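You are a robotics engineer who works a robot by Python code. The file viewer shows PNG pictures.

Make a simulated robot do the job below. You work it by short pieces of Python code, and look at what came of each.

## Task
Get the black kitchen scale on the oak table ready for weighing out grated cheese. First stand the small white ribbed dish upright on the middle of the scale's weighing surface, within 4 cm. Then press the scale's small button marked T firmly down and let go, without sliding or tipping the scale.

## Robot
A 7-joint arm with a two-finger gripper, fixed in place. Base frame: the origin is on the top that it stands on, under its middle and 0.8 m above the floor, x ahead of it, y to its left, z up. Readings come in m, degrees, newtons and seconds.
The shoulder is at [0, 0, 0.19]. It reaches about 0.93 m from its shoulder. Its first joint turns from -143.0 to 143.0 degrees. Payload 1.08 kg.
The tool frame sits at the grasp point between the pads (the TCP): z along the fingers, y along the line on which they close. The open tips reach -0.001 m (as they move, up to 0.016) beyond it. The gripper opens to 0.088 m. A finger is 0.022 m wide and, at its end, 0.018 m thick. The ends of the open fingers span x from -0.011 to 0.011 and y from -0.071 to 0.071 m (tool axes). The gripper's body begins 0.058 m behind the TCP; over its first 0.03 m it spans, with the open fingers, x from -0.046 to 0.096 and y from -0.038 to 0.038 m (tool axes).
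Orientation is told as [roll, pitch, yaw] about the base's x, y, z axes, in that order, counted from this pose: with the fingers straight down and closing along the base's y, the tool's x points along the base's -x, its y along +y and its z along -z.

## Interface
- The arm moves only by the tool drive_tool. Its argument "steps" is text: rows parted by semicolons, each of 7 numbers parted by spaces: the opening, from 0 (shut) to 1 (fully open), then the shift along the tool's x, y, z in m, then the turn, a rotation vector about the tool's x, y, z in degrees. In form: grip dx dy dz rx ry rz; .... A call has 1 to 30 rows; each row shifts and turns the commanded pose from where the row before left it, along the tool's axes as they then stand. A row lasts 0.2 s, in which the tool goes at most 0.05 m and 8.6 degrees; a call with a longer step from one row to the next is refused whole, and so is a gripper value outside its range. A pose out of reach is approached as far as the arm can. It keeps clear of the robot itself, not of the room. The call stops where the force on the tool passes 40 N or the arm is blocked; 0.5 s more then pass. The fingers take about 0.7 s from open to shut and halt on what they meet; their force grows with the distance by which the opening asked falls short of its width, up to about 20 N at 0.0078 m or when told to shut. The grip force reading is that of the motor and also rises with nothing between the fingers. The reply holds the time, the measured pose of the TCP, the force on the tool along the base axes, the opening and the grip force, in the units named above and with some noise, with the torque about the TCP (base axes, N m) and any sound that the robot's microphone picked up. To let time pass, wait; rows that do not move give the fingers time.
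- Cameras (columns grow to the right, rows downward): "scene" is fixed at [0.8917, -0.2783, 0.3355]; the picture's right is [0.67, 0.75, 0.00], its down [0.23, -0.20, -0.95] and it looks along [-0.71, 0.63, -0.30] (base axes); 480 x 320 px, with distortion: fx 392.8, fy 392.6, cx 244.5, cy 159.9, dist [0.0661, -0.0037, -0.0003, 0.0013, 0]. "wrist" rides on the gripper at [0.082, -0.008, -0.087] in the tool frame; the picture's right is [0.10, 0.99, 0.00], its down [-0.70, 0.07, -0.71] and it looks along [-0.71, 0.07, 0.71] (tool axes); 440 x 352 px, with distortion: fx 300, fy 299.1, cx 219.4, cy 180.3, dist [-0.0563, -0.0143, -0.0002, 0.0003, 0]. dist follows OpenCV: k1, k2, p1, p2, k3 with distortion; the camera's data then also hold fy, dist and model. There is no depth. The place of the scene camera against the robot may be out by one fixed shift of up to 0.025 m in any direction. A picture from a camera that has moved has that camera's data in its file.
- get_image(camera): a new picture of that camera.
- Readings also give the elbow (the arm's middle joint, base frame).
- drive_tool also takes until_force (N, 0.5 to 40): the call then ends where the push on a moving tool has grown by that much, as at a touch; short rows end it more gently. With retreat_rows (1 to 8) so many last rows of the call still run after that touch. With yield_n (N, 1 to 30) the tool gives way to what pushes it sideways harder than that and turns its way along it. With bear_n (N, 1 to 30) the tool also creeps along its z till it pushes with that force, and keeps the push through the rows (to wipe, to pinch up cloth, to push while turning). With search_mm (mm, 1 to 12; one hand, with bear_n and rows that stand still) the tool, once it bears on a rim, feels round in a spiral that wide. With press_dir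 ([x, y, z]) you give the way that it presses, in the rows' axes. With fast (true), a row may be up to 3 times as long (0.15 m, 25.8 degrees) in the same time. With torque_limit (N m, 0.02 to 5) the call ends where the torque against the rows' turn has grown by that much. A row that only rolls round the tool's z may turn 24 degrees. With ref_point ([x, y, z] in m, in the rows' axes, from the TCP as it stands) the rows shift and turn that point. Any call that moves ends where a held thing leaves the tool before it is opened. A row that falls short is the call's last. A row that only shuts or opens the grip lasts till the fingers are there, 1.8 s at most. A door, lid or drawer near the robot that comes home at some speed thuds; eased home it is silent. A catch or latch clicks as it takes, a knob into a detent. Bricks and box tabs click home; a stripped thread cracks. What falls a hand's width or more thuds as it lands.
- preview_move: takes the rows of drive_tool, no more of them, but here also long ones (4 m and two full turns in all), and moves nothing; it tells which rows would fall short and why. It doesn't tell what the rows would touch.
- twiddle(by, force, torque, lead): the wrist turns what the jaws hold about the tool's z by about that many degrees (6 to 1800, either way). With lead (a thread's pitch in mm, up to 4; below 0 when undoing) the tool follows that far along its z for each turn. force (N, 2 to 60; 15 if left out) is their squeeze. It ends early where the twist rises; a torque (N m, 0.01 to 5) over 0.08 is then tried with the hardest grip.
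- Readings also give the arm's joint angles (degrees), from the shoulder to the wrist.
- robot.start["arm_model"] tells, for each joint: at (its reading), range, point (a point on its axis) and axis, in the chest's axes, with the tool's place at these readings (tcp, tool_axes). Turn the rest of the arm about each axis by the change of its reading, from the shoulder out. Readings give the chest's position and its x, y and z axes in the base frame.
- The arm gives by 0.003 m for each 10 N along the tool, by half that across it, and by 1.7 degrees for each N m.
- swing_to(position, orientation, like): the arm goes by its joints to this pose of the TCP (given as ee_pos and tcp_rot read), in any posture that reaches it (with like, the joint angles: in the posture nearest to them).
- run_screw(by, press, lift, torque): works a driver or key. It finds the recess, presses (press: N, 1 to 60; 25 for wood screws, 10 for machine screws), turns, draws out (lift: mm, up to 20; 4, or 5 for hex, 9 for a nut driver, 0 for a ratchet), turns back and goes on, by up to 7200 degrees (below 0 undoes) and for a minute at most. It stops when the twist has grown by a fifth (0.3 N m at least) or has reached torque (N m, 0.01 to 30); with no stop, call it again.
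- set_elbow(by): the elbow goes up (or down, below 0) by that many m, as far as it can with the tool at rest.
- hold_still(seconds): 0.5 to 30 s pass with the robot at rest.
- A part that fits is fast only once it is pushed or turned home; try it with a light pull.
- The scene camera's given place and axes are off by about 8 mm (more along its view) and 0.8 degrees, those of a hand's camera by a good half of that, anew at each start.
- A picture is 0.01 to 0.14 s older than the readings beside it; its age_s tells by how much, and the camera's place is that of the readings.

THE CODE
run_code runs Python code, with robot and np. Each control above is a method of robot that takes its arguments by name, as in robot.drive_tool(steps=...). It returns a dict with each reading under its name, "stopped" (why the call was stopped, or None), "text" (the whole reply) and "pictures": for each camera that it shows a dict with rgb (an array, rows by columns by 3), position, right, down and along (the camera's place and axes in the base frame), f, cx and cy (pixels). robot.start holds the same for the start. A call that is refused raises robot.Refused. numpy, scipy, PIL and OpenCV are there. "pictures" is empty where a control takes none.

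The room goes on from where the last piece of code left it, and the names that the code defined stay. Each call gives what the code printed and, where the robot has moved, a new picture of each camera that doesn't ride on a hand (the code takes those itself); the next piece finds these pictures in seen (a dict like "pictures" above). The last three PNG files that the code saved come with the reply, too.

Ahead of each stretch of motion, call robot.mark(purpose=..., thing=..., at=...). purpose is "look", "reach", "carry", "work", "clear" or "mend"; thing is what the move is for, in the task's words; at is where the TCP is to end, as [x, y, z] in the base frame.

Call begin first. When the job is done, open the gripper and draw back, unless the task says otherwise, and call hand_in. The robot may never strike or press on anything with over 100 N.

Request:
begin()

```text
The code runs in /workdir/runs/start0.
t: 0.0
ee_pos: [0.4821, 0.0302, 0.261]
tcp_rot: [0.0, 0.1, 0.0]
wrist_force: [-0.5, 0.3, -0.2]
torque: [0.0, -0.04, -0.02]
opening: 0.0882
grasp_force: 0.0
joint angles: [-2.8, 14.1, -0.6, 15.6, 1.0, 25.2, 3.4]
elbow: [0.3072, 0.0164, 0.553]
chest position: [0.0019, -0.0004, 0.275]
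chest axes: [[1.0, -0.0002, 0.0], [0.0002, 1.0, 0.0], [0.0, 0.0, 1.0]]
at 0 s; pictures: scene
```

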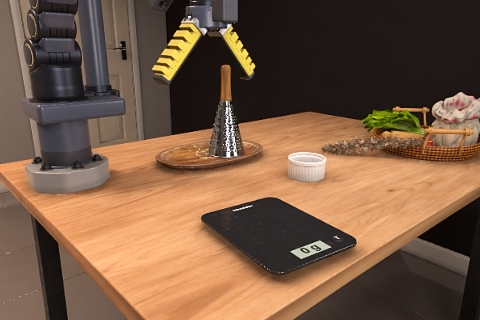

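```python
from PIL import Image
import cv2
print({k:v for k,v in robot.start.items() if k not in ('pictures',)})
r=robot.get_image(camera='scene'); w=robot.get_image(camera='wrist')
print(r.keys())
S0=r['pictures']['scene']; W0=w['pictures']['wrist']
for p in (S0,W0): print({k:v for k,v in p.items() if k!='rgb'})
def save(p,name,s=3,box=None):
    im=Image.fromarray(np.asarray(p['rgb']).astype(np.uint8))
    if box: im=im.crop(box)
    im.resize((im.width*s,im.height*s),Image.BICUBIC).save(name)
save(S0,'s0.png');save(W0,'w0.png')
```

```text
{'stopped': None, 'text': 't: 0.0\nee_pos: [0.4821, 0.0302, 0.261]\ntcp_rot: [0.0, 0.1, 0.0]\nwrist_force: [-0.5, 0.3, -0.2]\ntorque: [0.0, -0.04, -0.02]\nopening: 0.0882\ngrasp_force: 0.0\njoint angles: [-2.8, 14.1, -0.6, 15.6, 1.0, 25.2, 3.4]\nelbow: [0.3072, 0.0164, 0.553]\nchest position: [0.0019, -0.0004, 0.275]\nchest axes: [[1.0, -0.0002, 0.0], [0.0002, 1.0, 0.0], [0.0, 0.0, 1.0]]', 't': 0.0, 'ee_pos': [0.4821, 0.0302, 0.261], 'tcp_rot': [0.0, 0.1, 0.0], 'wrist_force': [-0.5, 0.3, -0.2], 'torque': [0.0, -0.04, -0.02], 'opening': 0.0882, 'grasp_force': 0.0, 'joint angles': [-2.8, 14.1, -0.6, 15.6, 1.0, 25.2, 3.4], 'elbow': [0.3072, 0.0164, 0.553], 'chest position': [0.0019, -0.0004, 0.275], 'chest axes': [[1.0, -0.0002, 0.0], [0.0002, 1.0, 0.0], [0.0, 0.0, 1.0]], 'arm_model': {'at': [-2.79, 14.08, -0.63, 15.55, 0.97, 25.19, 3.4], 'range': [[-141.0, 141.0], [-24.0, 37.0], [-36.0, 36.0], [-17.0, 37.0], [-164.0, 164.0], [-39.0, 39.0], [-172.0, 172.0]], 'point': [[0.0, 0.0, -0.085], [0.0401, 0.002, 0.1038], [0.1153, 0.0062, 0.1868], [0.3097, 0.02, 0.2753], [0.3639, 0.0232, 0.2613], [0.4827, 0.0303, 0.1614], [0.4826, 0.0303, 0.1014]], 'axis': [[0.0, 0.0, -1.0], [-0.1459, 2.9965, 0.0], [1.4787, 0.072, -1.3447], [-0.2534, 3.9914, -0.0649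], [0.9666, 0.0573, -0.2498], [-0.1775, 2.9947, 0.0002], [-0.0004, 0.0001, -1.0]], 'slides': [False, False, False, False, False, False, False], 'tcp': [0.4826, 0.0303, -0.0135], 'tool_axes': [[-1.0, 0.0002, 0.0004], [0.0002, 1.0, 0.0001], [-0.0004, 0.0001, -1.0]]}}
dict_keys(['stopped', 'text', 'taken', 'pictures'])
{'position': array([ 0.8917, -0.2783,  0.3355]), 'right': array([0.6662, 0.7458, 0.    ]), 'down': array([ 0.2265, -0.2023, -0.9528]), 'along': array([-0.7105,  0.6347, -0.3037]), 'f': 392.8, 'cx': 244.5, 'cy': 159.9, 'fy': 392.6, 'dist': array([ 0.0661, -0.0037, -0.0003,  0.0013,  0.    ]), 'model': 'radial', 'age_s': 0.037}
{'position': array([0.4013, 0.0211, 0.3494]), 'right': array([-1.030e-01,  9.946e-01,  4.000e-04]), 'down': array([0.7013, 0.0722, 0.7092]), 'along': array([ 0.7053,  0.0734, -0.705 ]), 'f': 300.0, 'cx': 219.4, 'cy': 180.3, 'fy': 299.1, 'dist': array([-0.0563, -0.0143, -0.0002,  0.0003,  0.    ]), 'model': 'radial', 'age_s': 0.041}
at 0 s; pictures: s0.png, w0.png
```

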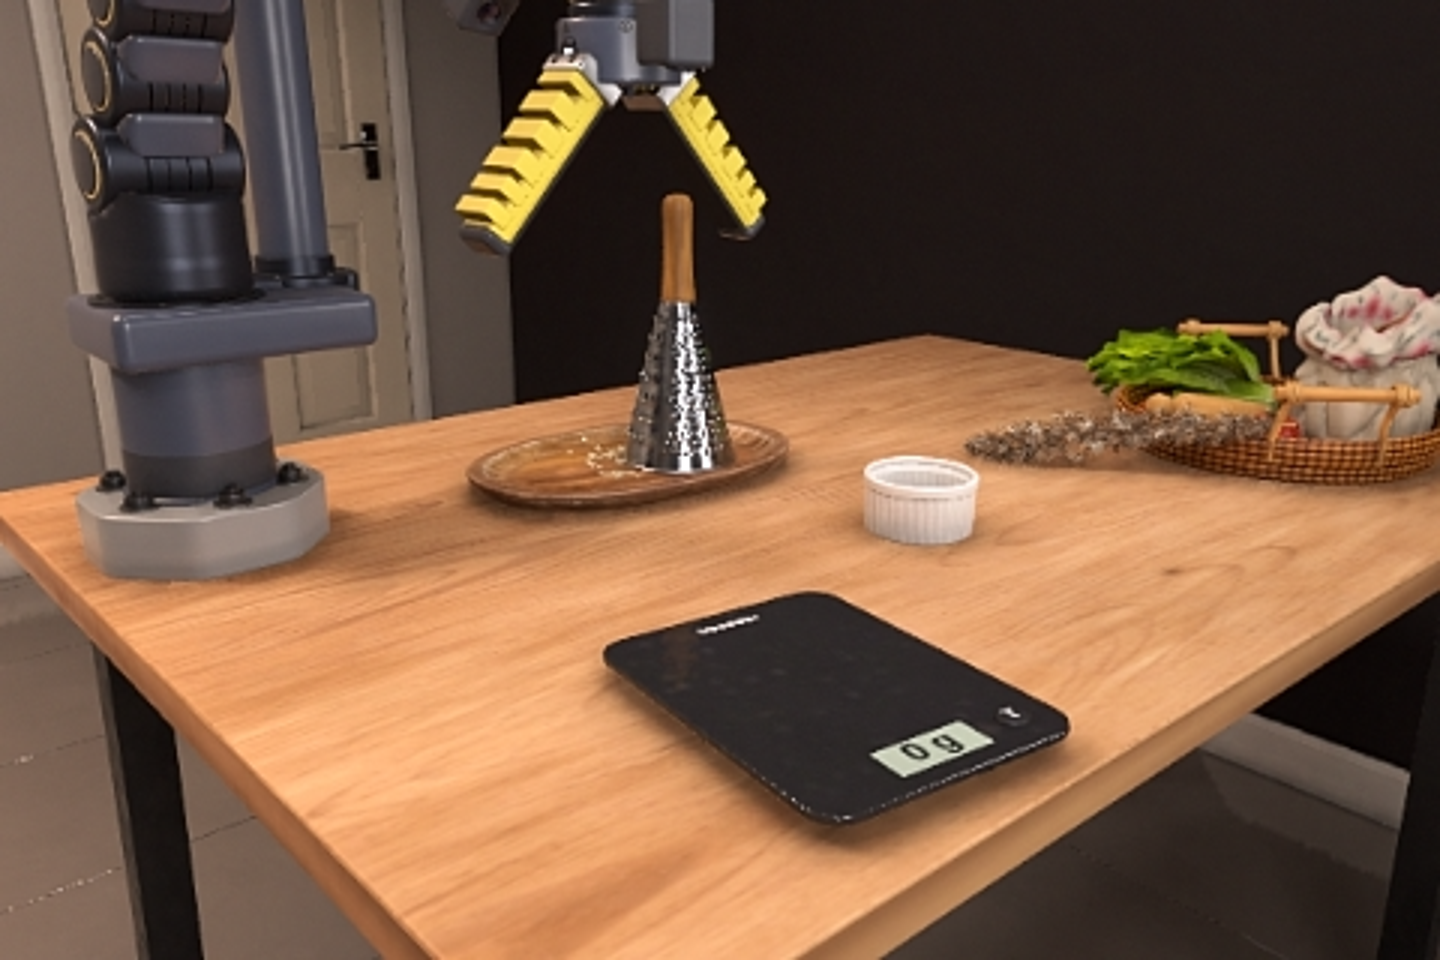

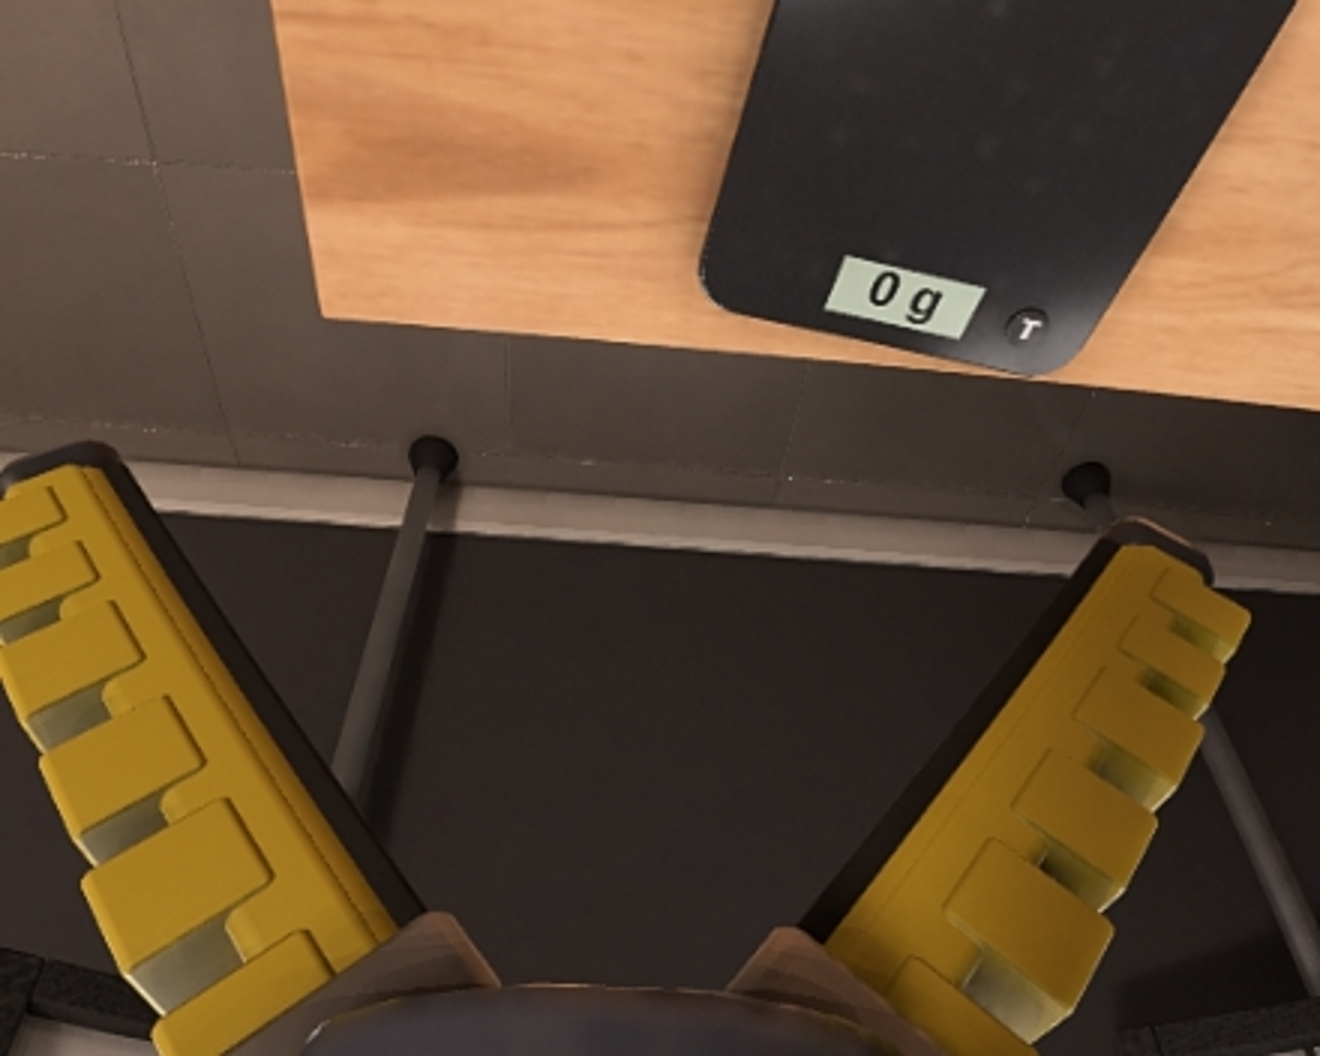

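```python
save(S0,'a.png',10,(275,140,340,190))
save(S0,'b.png',7,(190,190,370,285))
save(W0,'c.png',7,(220,40,400,135))
```

```text
at 0 s; pictures: a.png, b.png, c.png
```

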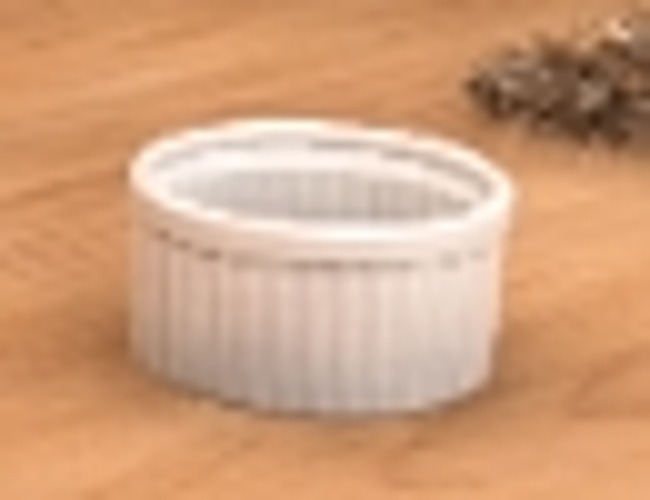

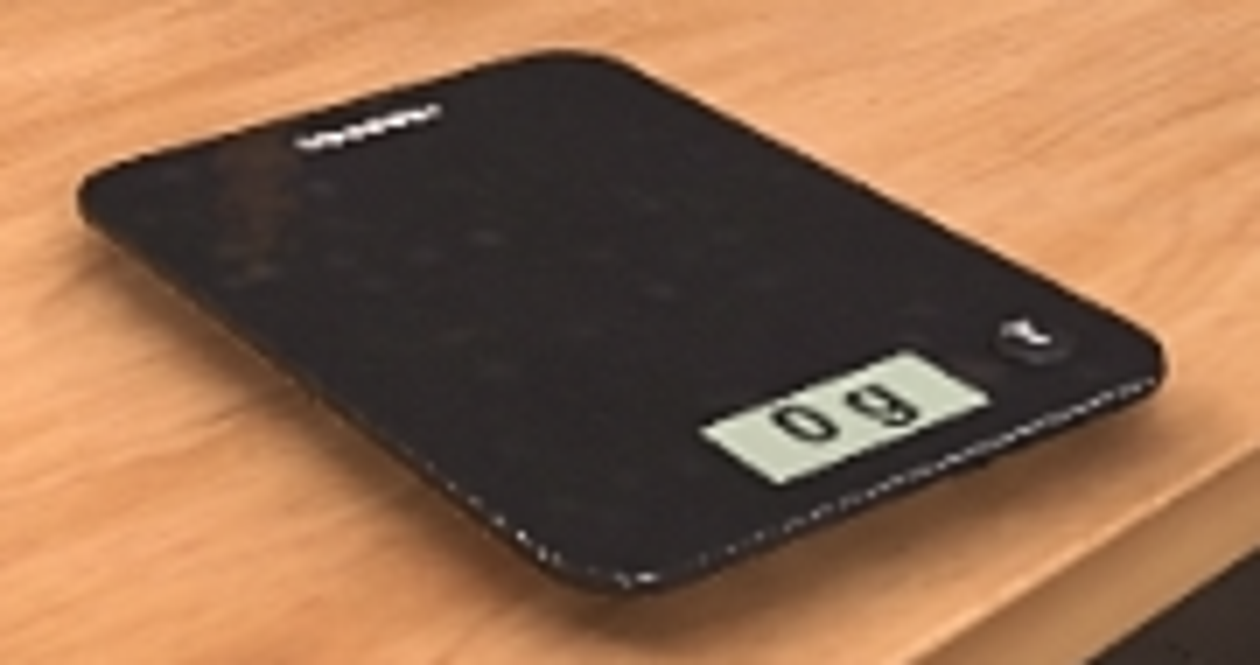

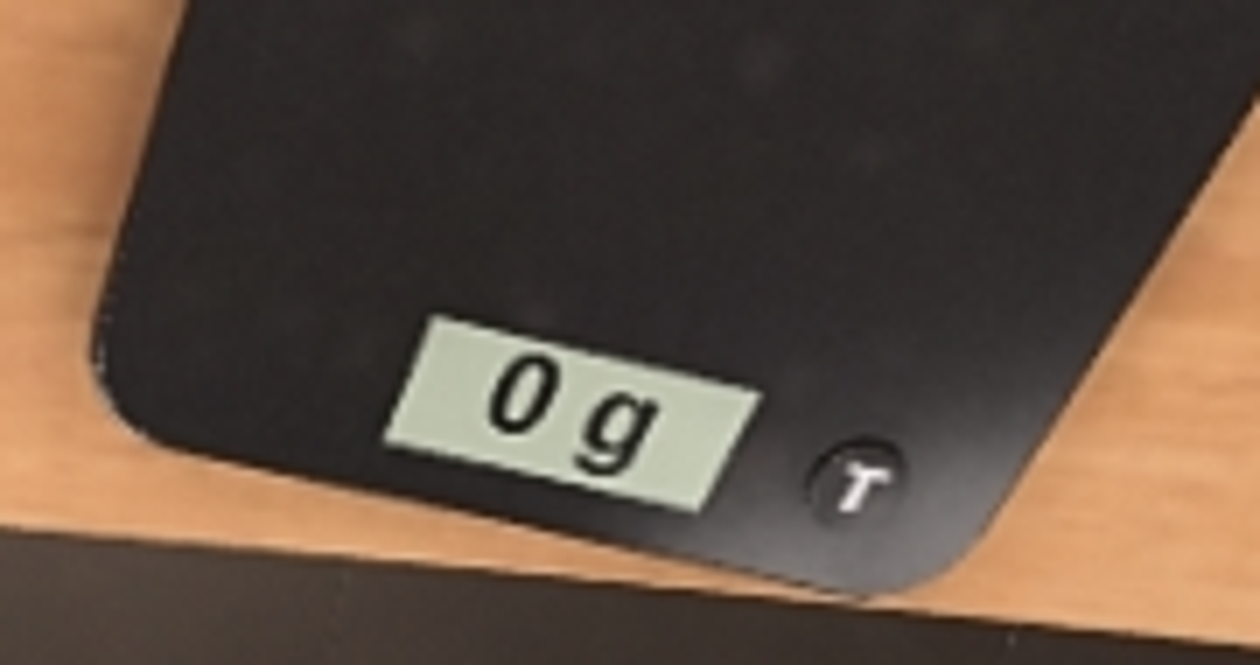

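```python
def Kd(p): return np.array([[p['f'],0,p['cx']],[0,p['fy'],p['cy']],[0,0,1.]]),np.array(p['dist'],float)
def Rc(p):
    R=np.array([p['right'],p['down'],p['along']],float).T
    u,s,v=np.linalg.svd(R); return u@v
def ray(p,uv):
    K,d=Kd(p); n=cv2.undistortPoints(np.array([[uv]],float),K,d)[0,0]
    v=Rc(p)@np.array([n[0],n[1],1]); return np.array(p['position'],float),v/np.linalg.norm(v)
def onz(p,uv,z):
    o,v=ray(p,uv); return o+v*(z-o[2])/v[2]
def proj(p,P):
    K,d=Kd(p); P=np.atleast_2d(P); Q=(P-p['position'])@Rc(p)
    return cv2.projectPoints(Q.astype(float),np.zeros(3),np.zeros(3),K,d)[0][:,0]
def tri(obs):
    A=np.zeros((3,3));b=np.zeros(3);rs=[ray(p,uv) for p,uv in obs]
    for o,v in rs:
        M=np.eye(3)-np.outer(v,v);A+=M;b+=M@o
    P=np.linalg.solve(A,b)
    return P,[np.linalg.norm(np.cross(P-o,v)) for o,v in rs]
def cr(x,y,x0,y0,s): return (x0+(x+.5)/s-.5,y0+(y+.5)/s-.5)
np.set_printoptions(precision=4,suppress=True)
sb=lambda x,y:cr(x,y,190,190,7); wc=lambda x,y:cr(x,y,220,40,7); sa=lambda x,y:cr(x,y,275,140,10)
pairs={'dTL':((698,430),(432,314)),'dTR':((912,349),(765,394)),'dBR':((992,401),(699,515)),'dBL':((778,486),(382,442)),'T':((1027,332),(860,484))}
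for k,(a,b) in pairs.items():
    print(k,tri([(S0,sb(*a)),(W0,wc(*b))]),onz(S0,sb(*a),0.02),onz(W0,wc(*b),0.02))
print('table corner',onz(W0,cr(323,317,0,0,3),0),onz(W0,cr(1319,409,0,0,3),0),onz(W0,cr(271,0,0,0,3),0))
for a in [(0,515),(430,955),(815,955),(1439,545),(930,335)]: print(onz(S0,cr(*a,0,0,3),0))
for a in [(60,195),(570,35),(1190,365),(610,610)]: print('scale',onz(S0,sb(*a),0.02))
print('dish bottom front',onz(S0,sa(320,412),0))
for z in (0.03,0.035,0.04,0.045):
    print(z,[onz(S0,sa(*a),z) for a in [(128,180),(516,195),(320,120),(320,240)]])
```

```text
dTL (array([0.5561, 0.1083, 0.0338]), [np.float64(0.0005276659644274996), np.float64(0.0005276659644275219)]) [0.5407 0.1268 0.02  ] [0.5625 0.1117 0.02  ]
dTR (array([0.5644, 0.1683, 0.0338]), [np.float64(0.0010579377256646361), np.float64(0.0010579377256646424)]) [0.5493 0.1903 0.02  ] [0.5707 0.1736 0.02  ]
dBR (array([0.5887, 0.1648, 0.0332]), [np.float64(0.0005717166399137663), np.float64(0.0005717166399138048)]) [0.5754 0.185  0.02  ] [0.5961 0.1702 0.02  ]
dBL (array([0.5804, 0.1056, 0.0332]), [np.float64(0.0002824011540479053), np.float64(0.0002824011540478543)]) [0.5668 0.1227 0.02  ] [0.5877 0.1088 0.02  ]
T (array([0.5785, 0.1903, 0.0356]), [np.float64(0.0012456262252606653), np.float64(0.0012456262252606594)]) [0.5619 0.2168 0.02  ] [0.5863 0.1974 0.02  ]
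table corner [ 0.6249 -0.1057  0.    ] [0.6241 0.3734 0.    ] [ 0.4958 -0.106   0.    ]
[-0.2341 -0.1019  0.    ]
[ 0.5029 -0.0993  0.    ]
[0.6092 0.0184 0.    ]
[0.5987 0.7238 0.    ]
[-0.2403  1.1322  0.    ]
scale [0.3534 0.09   0.02  ]
scale [0.3664 0.2645 0.02  ]
scale [0.5952 0.2319 0.02  ]
scale [0.5741 0.0642 0.02  ]
dish bottom front [0.3295 0.4241 0.    ]
0.03 [array([0.2363, 0.4569, 0.03  ]), array([0.3113, 0.5214, 0.03  ]), array([0.2339, 0.537 , 0.03  ]), array([0.3019, 0.4552, 0.03  ])]
0.035 [array([0.247 , 0.4449, 0.035 ]), array([0.3208, 0.5083, 0.035 ]), array([0.2447, 0.5237, 0.035 ]), array([0.3115, 0.4432, 0.035 ])]
0.04 [array([0.2578, 0.4329, 0.04  ]), array([0.3303, 0.4952, 0.04  ]), array([0.2555, 0.5103, 0.04  ]), array([0.3212, 0.4312, 0.04  ])]
0.045 [array([0.2685, 0.4208, 0.045 ]), array([0.3398, 0.4821, 0.045 ]), array([0.2662, 0.497 , 0.045 ]), array([0.3308, 0.4192, 0.045 ])]
at 0 s; pictures: none, as the robot has not moved
```

```python
from scipy.optimize import least_squares
from scipy.spatial.transform import Rotation as Rot
def adj(p,d,rv):
    q=dict(p); R=Rot.from_rotvec(rv).as_matrix()@Rc(p)
    q['position']=np.array(p['position'])+d; q['right'],q['down'],q['along']=R.T; return q
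save(S0,'a.png',5,(0,130,240,320)); save(S0,'b.png',5,(240,100,480,320)); save(S0,'c.png',8,(140,0,270,100))
print('grater',onz(S0,cr(680,462,0,0,3),0.02), 'twig',onz(S0,cr(970,450,0,0,3),0.02))
```

```text
grater [0.0772 0.3815 0.02  ] twig [0.2315 0.6135 0.02  ]
at 0 s; pictures: a.png, b.png, c.png
```

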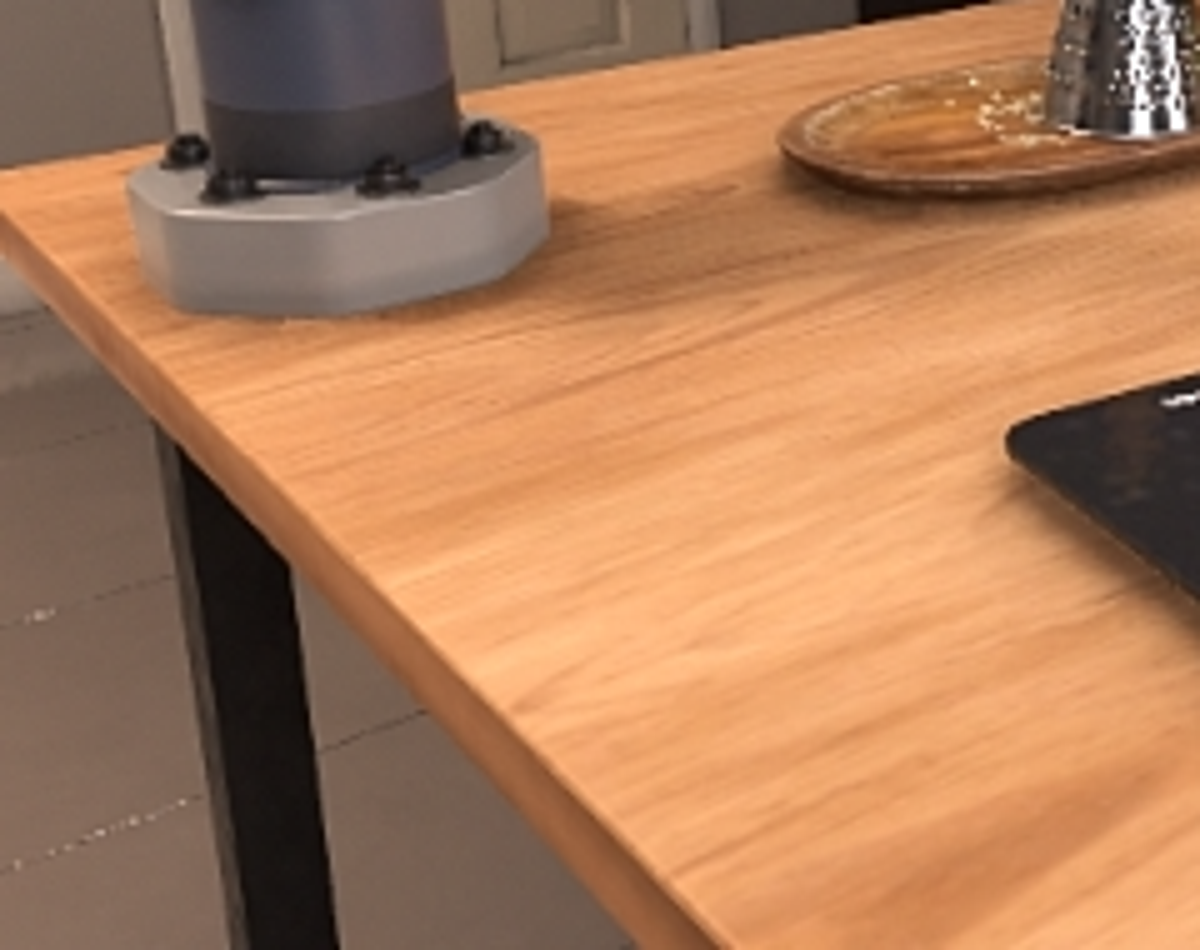

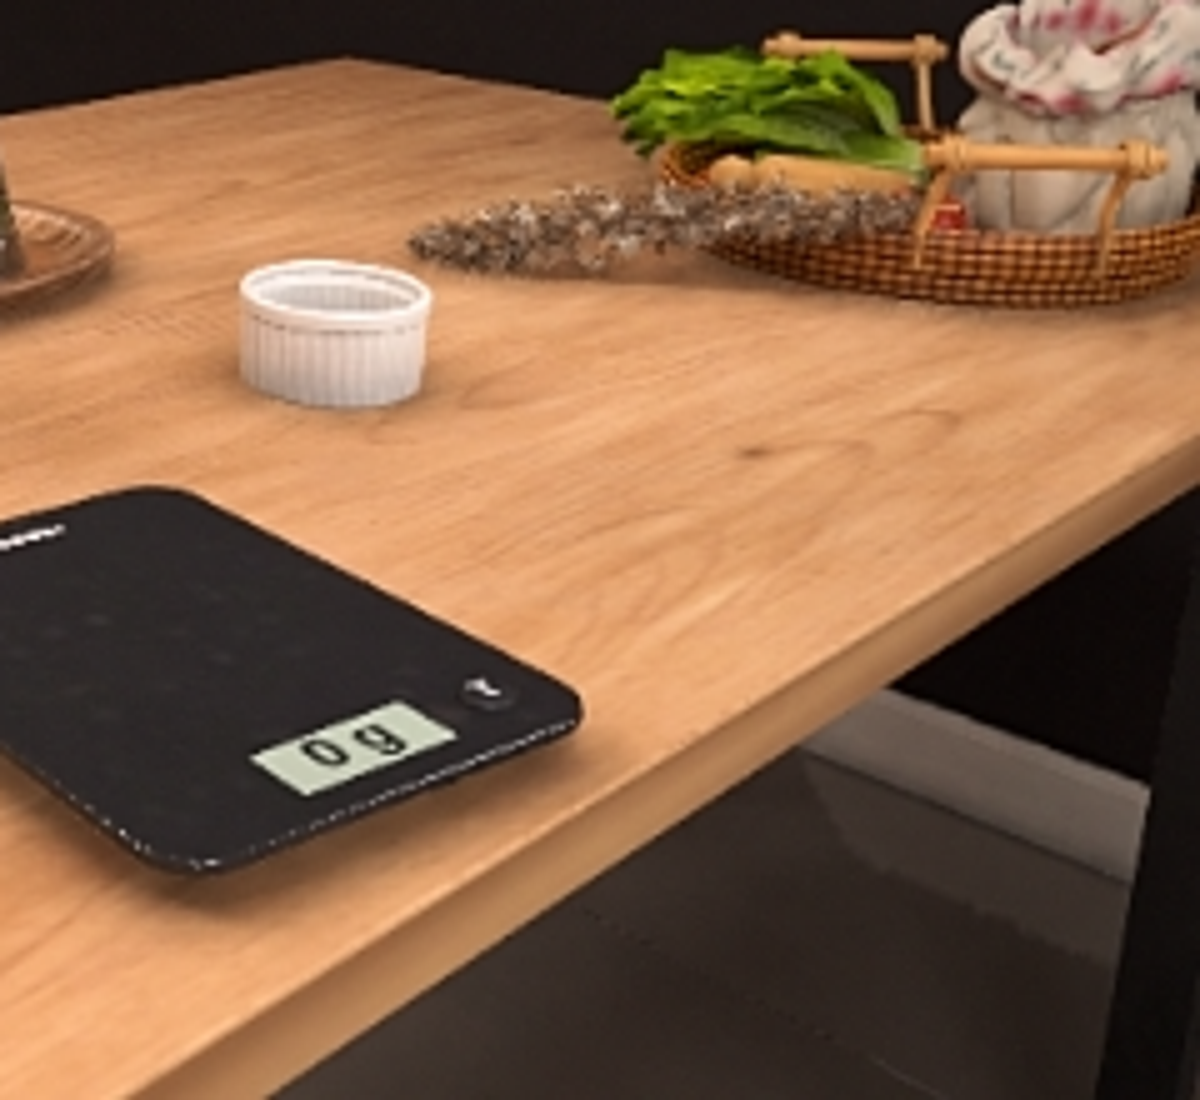

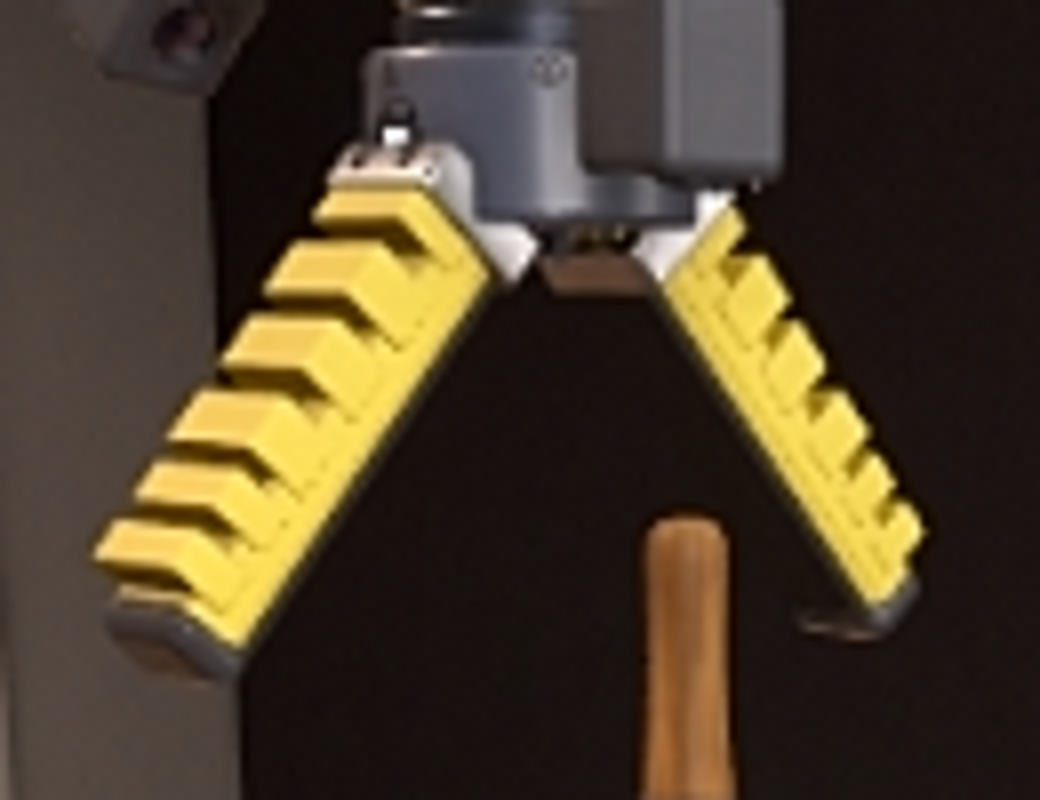

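```python
edgeY_S=[cr(0,207,0,130,5),cr(380,585,0,130,5),cr(735,945,0,130,5)]
edgeX_S=[cr(135,1098,240,100,5),cr(620,788,240,100,5),cr(1198,428,240,100,5)]
edgeY_W=[cr(323,317,0,0,3),cr(271,0,0,0,3)]
edgeX_W=[cr(323,317,0,0,3),cr(1319,409,0,0,3)]
tipsS=[cr(205,680,140,0,8),cr(835,632,140,0,8)]
def res(x):
    S=adj(S0,x[:3],x[3:6]);W=adj(W0,x[6:9],x[9:12]);h,ex,ey,th=x[12:16]
    r=list(x[:3]/0.015)+list(x[3:6]/0.01)+list(x[6:9]/0.003)+list(x[9:12]/0.006)+[th/0.02]
    for k,(a,b) in pairs.items():
        if k=='T': continue
        r+=list((onz(S,sb(*a),h)-onz(W,wc(*b),h))[:2]/0.0015)
    for C,L in ((S,edgeY_S),(W,edgeY_W)):
        for u in L:
            P=onz(C,u,0); r.append((P[1]-ey-th*P[0])/0.002)
    for C,L in ((S,edgeX_S),(W,edgeX_W)):
        for u in L:
            P=onz(C,u,0); r.append((P[0]-ex+th*P[1])/0.002)
    for u,sg in zip(tipsS,(-1,1)):
        r+=list((proj(S,np.array([0.4821,0.0302+sg*x[16],0.262]))[0]-u)/1.5)
    # robot foot is centred on the origin
    L=onz(S,cr(132,245,0,130,5),0);Rr=onz(S,cr(550,225,0,130,5),0)
    v=np.array([0.298,0.955,0]); r.append(((L+Rr)/2)@v/0.004)
    return np.array(r)
f=least_squares(res,np.r_[np.zeros(12),0.02,0.62,-0.1,0,0.055]);x=f.x;print(x,f.cost);print(f.fun)
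S=adj(S0,x[:3],x[3:6]);W=adj(W0,x[6:9],x[9:12]);hs=x[12];xS=x.copy()
print('T',tri([(S,sb(*pairs['T'][0])),(W,wc(*pairs['T'][1]))]))
cs=[onz(S,sb(*a),hs) for a in [(45,190),(575,30),(1195,360),(605,610)]];print(cs,np.mean(cs,0))
rimS=[sa(*a) for a in [(128,180),(160,145),(220,124),(300,118),(400,130),(470,153),(516,195)]]
footS=[sa(*a) for a in [(150,372),(220,402),(320,414),(400,413),(470,392)]]
sideS=[sa(128,190),sa(515,200)]
frontrim=[sa(170,218),sa(250,236),sa(350,243),sa(450,232)]
def resd(y,S):
    r=[np.linalg.norm(onz(S,u,y[2])[:2]-y[:2])-y[3] for u in rimS+frontrim]
    r+=[np.linalg.norm(onz(S,u,0)[:2]-y[:2])-y[3]*0.95 for u in footS]
    return r
g=least_squares(resd,[0.32,0.43,0.04,0.045],args=(S,));print('dish',g.x,g.fun)
print('grater',onz(S,cr(680,462,0,0,3),0.01))
```

```text
[ 0.001  -0.0006 -0.016   0.0104 -0.0066 -0.0067  0.0006  0.0012 -0.0023
  0.002   0.0005 -0.      0.02    0.6242 -0.1023  0.0004  0.0625] 3.700913594596324
[ 0.0667 -0.0386 -1.0678  1.0371 -0.6583 -0.6724  0.2077  0.402  -0.7713
  0.3279  0.0774 -0.0047  0.0207  0.1072  0.3144 -0.0952  0.3453 -0.3272
 -0.7615 -0.0172 -0.4079 -0.2263  0.3222  0.8516 -0.418  -0.5294  0.1597
  0.3145  0.1079 -0.2935 -0.2886  0.005   0.4208 -0.0253  0.1602 -0.6667]
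T (array([0.5843, 0.1969, 0.0224]), [np.float64(5.838543116333324e-05), np.float64(5.838543116314958e-05)])
[array([0.3809, 0.0765, 0.02  ]), array([0.3943, 0.2502, 0.02  ]), array([0.6129, 0.2184, 0.02  ]), array([0.5934, 0.0522, 0.02  ])] [0.4954 0.1494 0.02  ]
dish [0.3279 0.4367 0.0429 0.0481] [-0.0023 -0.0042  0.001   0.0039  0.0018 -0.0017 -0.002   0.0025  0.0021
  0.0012 -0.0012 -0.0015  0.0007 -0.0001  0.0008 -0.001 ]
grater [0.0963 0.3801 0.01  ]
at 0 s; pictures: none, as the robot has not moved
```

```python
R0=np.diag([-1.,1,-1])
def Rtool(rpy): return Rot.from_euler('xyz',rpy,degrees=True).as_matrix()@R0
st={'r':robot.start}
def pose(): return np.array(st['r']['ee_pos'],float),Rtool(st['r']['tcp_rot'])
def rows(pts,grips,Rend=None,start=None):
    p,R=start if start is not None else pose(); n=len(pts); out=[]
    rv=Rot.from_matrix(R.T@(R if Rend is None else Rend)).as_rotvec()/n
    grips=np.broadcast_to(grips,(n,))
    for q,g in zip(pts,grips):
        d=R.T@(np.array(q)-p); out.append('%.3f %.5f %.5f %.5f %.3f %.3f %.3f'%(g,*d,*np.degrees(rv)))
        p=np.array(q); R=R@Rot.from_rotvec(rv).as_matrix()
    return '; '.join(out)
def bez(ctrl,n,ease=0.7):
    c=np.array(ctrl,float); t=np.linspace(0,1,400)[:,None]
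    P=[np.tile(k,(400,1)) for k in c]
    while len(P)>1: P=[(1-t)*a+t*b for a,b in zip(P[:-1],P[1:])]
    P=P[0]; s=np.r_[0,np.cumsum(np.linalg.norm(np.diff(P,axis=0),axis=1))]
    u=np.arange(1,n+1)/n; u=(1-ease)*u+ease*(3*u*u-2*u**3)
    return np.array([np.interp(u*s[-1],s,P[:,i]) for i in range(3)]).T
def go(steps,**k):
    r=robot.drive_tool(steps=steps,**k); st['r']=r; print(r['text']); return r
def shot(c): return robot.get_image(camera=c)['pictures'][c]
p,_=pose(); tgt=[0.328,0.392,0.10]
pts=bez([p,[0.335,0.375,0.21],tgt],13)
s=rows(pts,np.linspace(1,0.42,13),R0)
pv=robot.preview_move(steps=s);print(pv['text'])
print(np.linalg.norm(np.diff(np.vstack([p,pts]),axis=0),axis=1))
```

```text
every row is in reach
[0.0155 0.0248 0.0324 0.0384 0.0426 0.0451 0.046  0.0451 0.0426 0.0383
 0.0323 0.0247 0.0154]
at 0 s; pictures: scene
```

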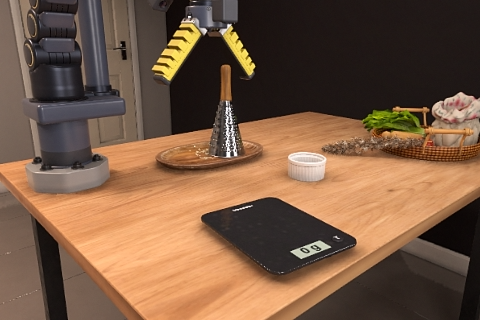

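```python
robot.mark(purpose='reach',thing='small white ribbed dish',at=[0.328,0.392,0.031])
go(s)
W1=shot('wrist');S1=shot('scene');save(W1,'w1.png');save(S1,'s1.png',6,(220,60,380,200))
```

```text
t: 3.0
ee_pos: [0.3295, 0.3907, 0.1015]
tcp_rot: [0.0, 0.1, -0.2]
wrist_force: [-0.1, 0.1, -0.7]
torque: [0.01, 0.03, -0.04]
opening: 0.0383
grasp_force: 3.6
joint angles: [-28.4, 20.8, -17.3, 13.8, 17.9, 19.7, 50.7]
elbow: [0.2341, 0.2773, 0.4287]
joints allow a turn about the tool's z of: [120.0, -230.0]
chest position: [0.0019, -0.0004, 0.275]
chest axes: [[1.0, 0.0, 0.0], [0.0, 1.0, 0.0], [0.0, 0.0, 1.0]]
at 3 s; pictures: scene, w1.png, s1.png
```

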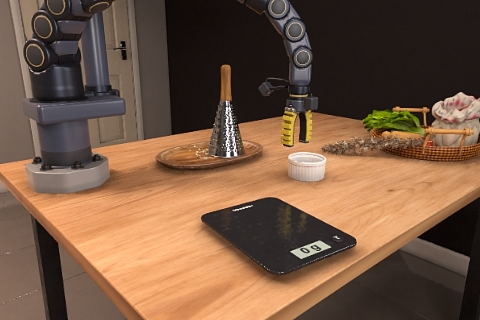

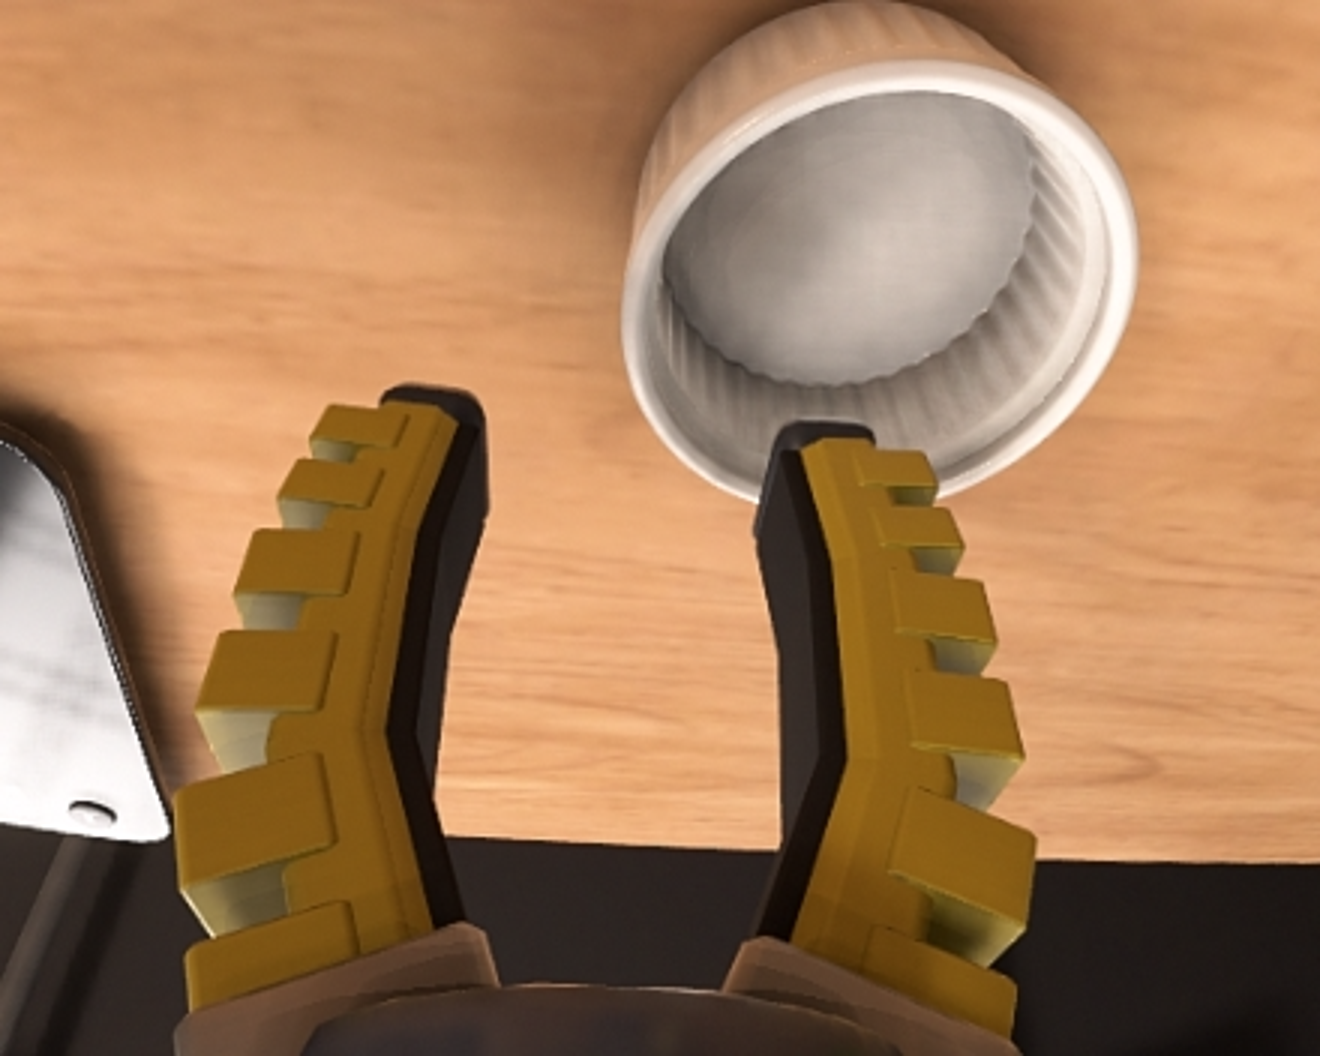

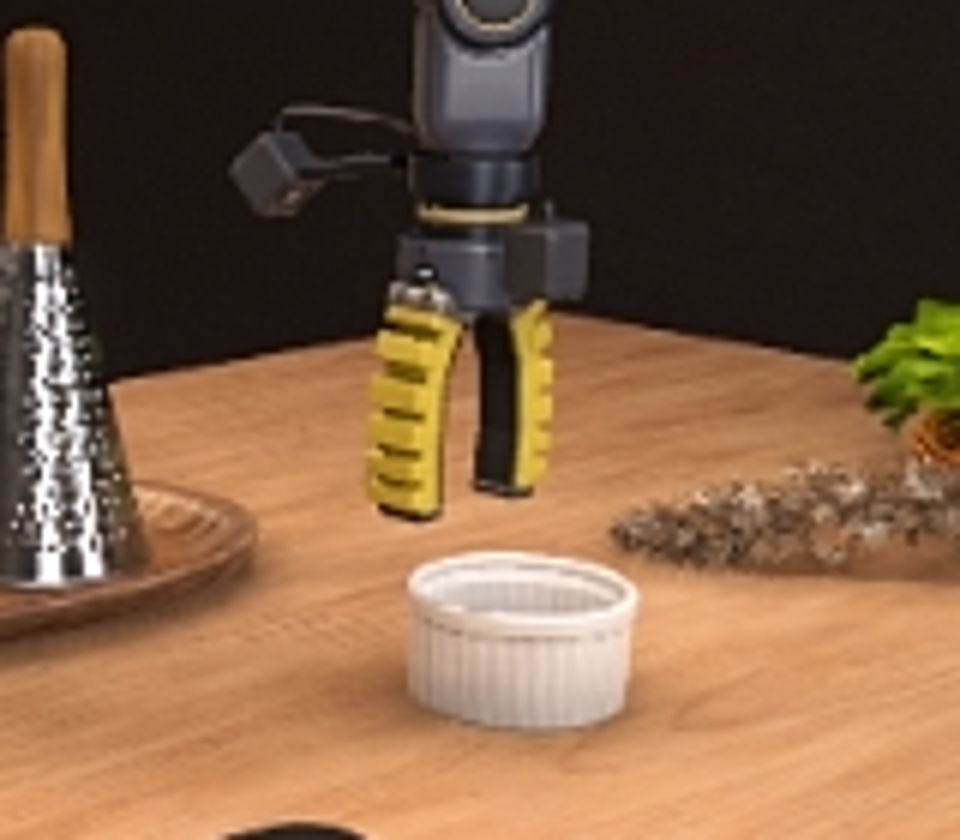

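```python
W1a=adj(W1,xS[6:9],xS[9:12])
w3=lambda x,y:cr(x,y,0,0,3)
rimW=[w3(*a) for a in [(621,330),(640,410),(690,468),(745,499),(960,492),(1040,442),(1100,372),(1138,265),(1120,180),(1070,108),(990,68),(910,59),(820,75),(730,125),(660,210)]]
innW=[w3(*a) for a in [(663,255),(700,192),(770,132),(850,98),(930,90),(1010,112),(1080,170),(1110,250),(1095,330)]]
botW=[w3(*a) for a in [(668,290),(700,340),(760,375),(830,386),(900,372),(970,330),(1010,265),(1032,190)]]
footW=[w3(*a) for a in [(680,95),(740,38),(800,8),(920,6),(970,30)]]
def fitc(P):
    P=np.array(P)[:,:2]; g=least_squares(lambda y:np.linalg.norm(P-y[:2],axis=1)-y[2],[*P.mean(0),0.04]); return g.x,np.std(g.fun)
for C in (W1,W1a):
  for z in (0.036,0.04,0.044,0.048): print(z,fitc([onz(C,u,z) for u in rimW]),fitc([onz(C,u,z+.002) for u in innW]))
  print('bot',fitc([onz(C,u,0.006) for u in botW]),'foot',fitc([onz(C,u,0.002) for u in footW]))
print('T',tri([(W,wc(*pairs['T'][1])),(W1a,w3(92,813))]),tri([(W0,wc(*pairs['T'][1])),(W1,w3(92,813))]))
print('edge',onz(W1a,w3(450,836),0),onz(W1a,w3(1319,864),0),onz(W1,w3(450,836),0),onz(W1,w3(1319,864),0))
p,R=pose()
tp=[p+R@np.array([a,b,0.016]) for a in (0.011,-0.011) for b in (-0.019,0.019)]
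print(proj(W1,tp)*3+1); print((proj(S,tp)-[220,60])*6+2.5)
```

```text
0.036 (array([0.3372, 0.4334, 0.05  ]), np.float64(0.00046202665702183135)) (array([0.3347, 0.4326, 0.0435]), np.float64(0.00012546971120724714))
0.04 (array([0.3348, 0.4321, 0.0487]), np.float64(0.00044993962871518555)) (array([0.3323, 0.4313, 0.0423]), np.float64(0.00012214380766298392))
0.044 (array([0.3324, 0.4307, 0.0474]), np.float64(0.0004378526004085265)) (array([0.33  , 0.4299, 0.0412]), np.float64(0.00011881790411872171))
0.048 (array([0.3301, 0.4294, 0.046 ]), np.float64(0.000425765572101876)) (array([0.3276, 0.4286, 0.04  ]), np.float64(0.00011549200057445999))
bot (array([0.3324, 0.4305, 0.0399]), np.float64(0.0004985772086208434)) foot (array([0.3295, 0.4295, 0.0429]), np.float64(7.099922991847716e-05))
0.036 (array([0.3364, 0.4342, 0.0492]), np.float64(0.0004427229488891245)) (array([0.3339, 0.4334, 0.0429]), np.float64(0.00012566841520577208))
0.04 (array([0.334 , 0.4329, 0.0479]), np.float64(0.00043096295336355895)) (array([0.3316, 0.432 , 0.0417]), np.float64(0.00012228536874315477))
0.044 (array([0.3317, 0.4315, 0.0466]), np.float64(0.00041920295783796175)) (array([0.3293, 0.4307, 0.0406]), np.float64(0.00011890232228053365))
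0.048 (array([0.3293, 0.4301, 0.0453]), np.float64(0.0004074429623123961)) (array([0.3269, 0.4293, 0.0394]), np.float64(0.00011551927581793586))
bot (array([0.3319, 0.4315, 0.0394]), np.float64(0.0004963464503844757)) foot (array([0.329 , 0.4305, 0.0424]), np.float64(6.904027375070486e-05))
T (array([0.5827, 0.1954, 0.0234]), [np.float64(0.001103802627259014), np.float64(0.0011038026272590208)]) (array([0.5822, 0.1935, 0.0259]), [np.float64(0.0007997855467852735), np.float64(0.0007997855467853178)])
edge [0.629  0.3276 0.    ] [0.6327 0.7552 0.    ] [0.6338 0.3253 0.    ] [0.6358 0.7571 0.    ]
[[533.3903 369.1534]
 [806.0821 392.0137]
 [532.7931 487.848 ]
 [775.8985 505.9029]]
[[397.794  506.6383]
 [464.0729 490.2297]
 [441.8291 518.7453]
 [508.1315 501.7221]]
at 3 s; pictures: none, as the robot has not moved
```

```python
sym=[(W1,(457,422),(803,449)),(W1,(328,405),(925,451)),(W1,(387,735),(846,765)),(W1,(468,923),(748,936)),(W0,(100,470),(1120,547)),(W0,(440,912),(790,928))]
poses={id(W0):(np.array([0.4821,0.0302,0.261]),Rtool([0,0.1,0])),id(W1):pose()}
def onplane(C,uv,p,R,xt):
    o,v=ray(C,uv); o=R.T@(o-p); v=R.T@v; return o+v*(xt-o[0])/v[0]
for C,a,b in sym:
    p,R=poses[id(C)]; print(onplane(C,w3(*a),p,R,0.011),onplane(C,w3(*b),p,R,0.011))
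def res2(x):
    S=adj(S0,x[:3],x[3:6]);A=lambda C:adj(C,x[6:9],x[9:12]);W=A(W0);V=A(W1);h,ex,ey,th=x[12:16]
    r=list(x[:3]/0.015)+list(x[3:6]/0.01)+list(x[6:9]/0.003)+list(x[9:12]/0.006)+[th/0.02]
    for k,(a,b) in pairs.items():
        if k=='T': continue
        r+=list((onz(S,sb(*a),h)-onz(W,wc(*b),h))[:2]/0.0015)
    for C,L in ((S,edgeY_S),(W,edgeY_W)):
        for u in L:
            P=onz(C,u,0); r.append((P[1]-ey-th*P[0])/0.002)
    for C,L in ((S,edgeX_S),(W,edgeX_W),(V,[w3(450,836),w3(1319,864)])):
        for u in L:
            P=onz(C,u,0); r.append((P[0]-ex+th*P[1])/0.003)
    for u,sg in zip(tipsS,(-1,1)):
        r+=list((proj(S,np.array([0.4821,0.0302+sg*x[16],0.262]))[0]-u)/1.5)
    L=onz(S,cr(132,245,0,130,5),0);Rr=onz(S,cr(550,225,0,130,5),0)
    r.append(((L+Rr)/2)@np.array([0.298,0.955,0])/0.004)
    for C,a,b in sym:
        p,R=poses[id(C)]; l=onplane(A(C),w3(*a),p,R,0.011);q=onplane(A(C),w3(*b),p,R,0.011)
        r+=[(l[1]+q[1])/2/0.001,(l[2]-q[2])/0.0015]
    T=x[17:20]
    for C,u in ((S,sb(*pairs['T'][0])),(W,wc(*pairs['T'][1])),(V,w3(92,813))): r+=list((proj(C,T)[0]-u)/1.0)
    y=x[20:24]
    r+=[(np.linalg.norm(onz(V,u,y[2])[:2]-y[:2])-y[3])/0.001 for u in rimW]
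    r+=[(np.linalg.norm(onz(S,u,y[2])[:2]-y[:2])-y[3])/0.004 for u in rimS]
    r+=[(np.linalg.norm(onz(V,u,0.002)[:2]-y[:2])-x[24])/0.001 for u in footW]
    r+=[(np.linalg.norm(onz(S,u,0.001)[:2]-y[:2])-x[24])/0.003 for u in footS]
    return np.array(r)
f=least_squares(res2,np.r_[xS,0.584,0.196,0.023,0.331,0.432,0.044,0.046,0.043]);x2=f.x;print(x2,f.cost);print(f.fun)
```

```text
[ 0.011  -0.0274  0.0032] [0.011  0.0171 0.0032]
[ 0.011  -0.0439  0.0047] [0.011  0.0338 0.0049]
[ 0.011  -0.0266 -0.0428] [ 0.011   0.0158 -0.0433]
[ 0.011  -0.0169 -0.0595] [ 0.011   0.0054 -0.0596]
[ 0.011  -0.0646 -0.0136] [ 0.011   0.0538 -0.0138]
[ 0.011  -0.0188 -0.0605] [ 0.011   0.0085 -0.0606]
[-0.0019  0.0028 -0.0173  0.0095 -0.0041 -0.0057 -0.0003  0.0052 -0.0034
 -0.0019  0.0053  0.0014  0.0195  0.6209 -0.0996  0.0008  0.0618  0.5804
  0.199   0.0212  0.328   0.4339  0.0456  0.0454  0.0434] 8.149151071915638
[-0.1283  0.1835 -1.1547  0.9464 -0.4094 -0.5687 -0.1035  1.7253 -1.1492
 -0.3097  0.8878  0.2289  0.0399 -0.079   0.2214 -0.0967  0.4323 -0.1668
 -0.7145 -0.052  -0.545  -0.246   0.1337  0.5826 -0.0908 -0.3795  0.1153
  0.2249  0.102  -0.292  -0.8311  0.3207  0.3602 -0.095   0.4021 -0.1665
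  0.1031 -0.4818  0.0001 -0.1363  0.1176 -0.3647 -0.158   0.2791 -0.5223
  0.0473 -0.1488 -0.1679  0.1126  0.008  -0.1752  0.3169  0.0719 -0.2057
  0.0829  0.3786 -0.1356  0.3029  0.1831  0.208   0.368  -0.2092 -0.5855
 -0.0105 -0.353   0.3792  0.3664  0.3104  0.3397 -0.0519 -1.0463  0.2256
 -0.8287  0.0642  0.6171  0.0752 -0.5366  0.1205 -0.2135 -0.0705  0.2469
  0.1354 -0.1123 -0.1946  0.1938 -0.1229  0.2631 -0.0971]
at 3 s; pictures: none, as the robot has not moved
```

```python
S=adj(S0,x2[:3],x2[3:6]); A=lambda C:adj(C,x2[6:9],x2[9:12])
p,_=pose()
pts=list(bez([p,[0.3285,0.392,0.029]],5))
s=rows(pts+[pts[-1]],[0.42]*5+[0.0],R0)
go(s)
W2=shot('wrist');S2=shot('scene');save(W2,'w2.png',2);save(S2,'s2.png',8,(250,100,360,195))
```

```text
t: 4.9
ee_pos: [0.328, 0.3937, 0.0276]
tcp_rot: [0.1, -0.2, 0.2]
wrist_force: [-0.5, 0.3, 0.5]
torque: [-0.02, -0.02, 0.04]
opening: 0.0001
grasp_force: 16.3
joint angles: [-27.4, 24.7, -17.8, 12.9, 11.4, 17.3, 54.8]
elbow: [0.2487, 0.2834, 0.3665]
joints allow a turn about the tool's z of: [120.0, -240.0]
chest position: [0.0019, -0.0004, 0.275]
chest axes: [[1.0, 0.0, 0.0], [0.0, 1.0, 0.0], [0.0, 0.0, 1.0]]
at 5 s; pictures: scene, w2.png, s2.png
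```

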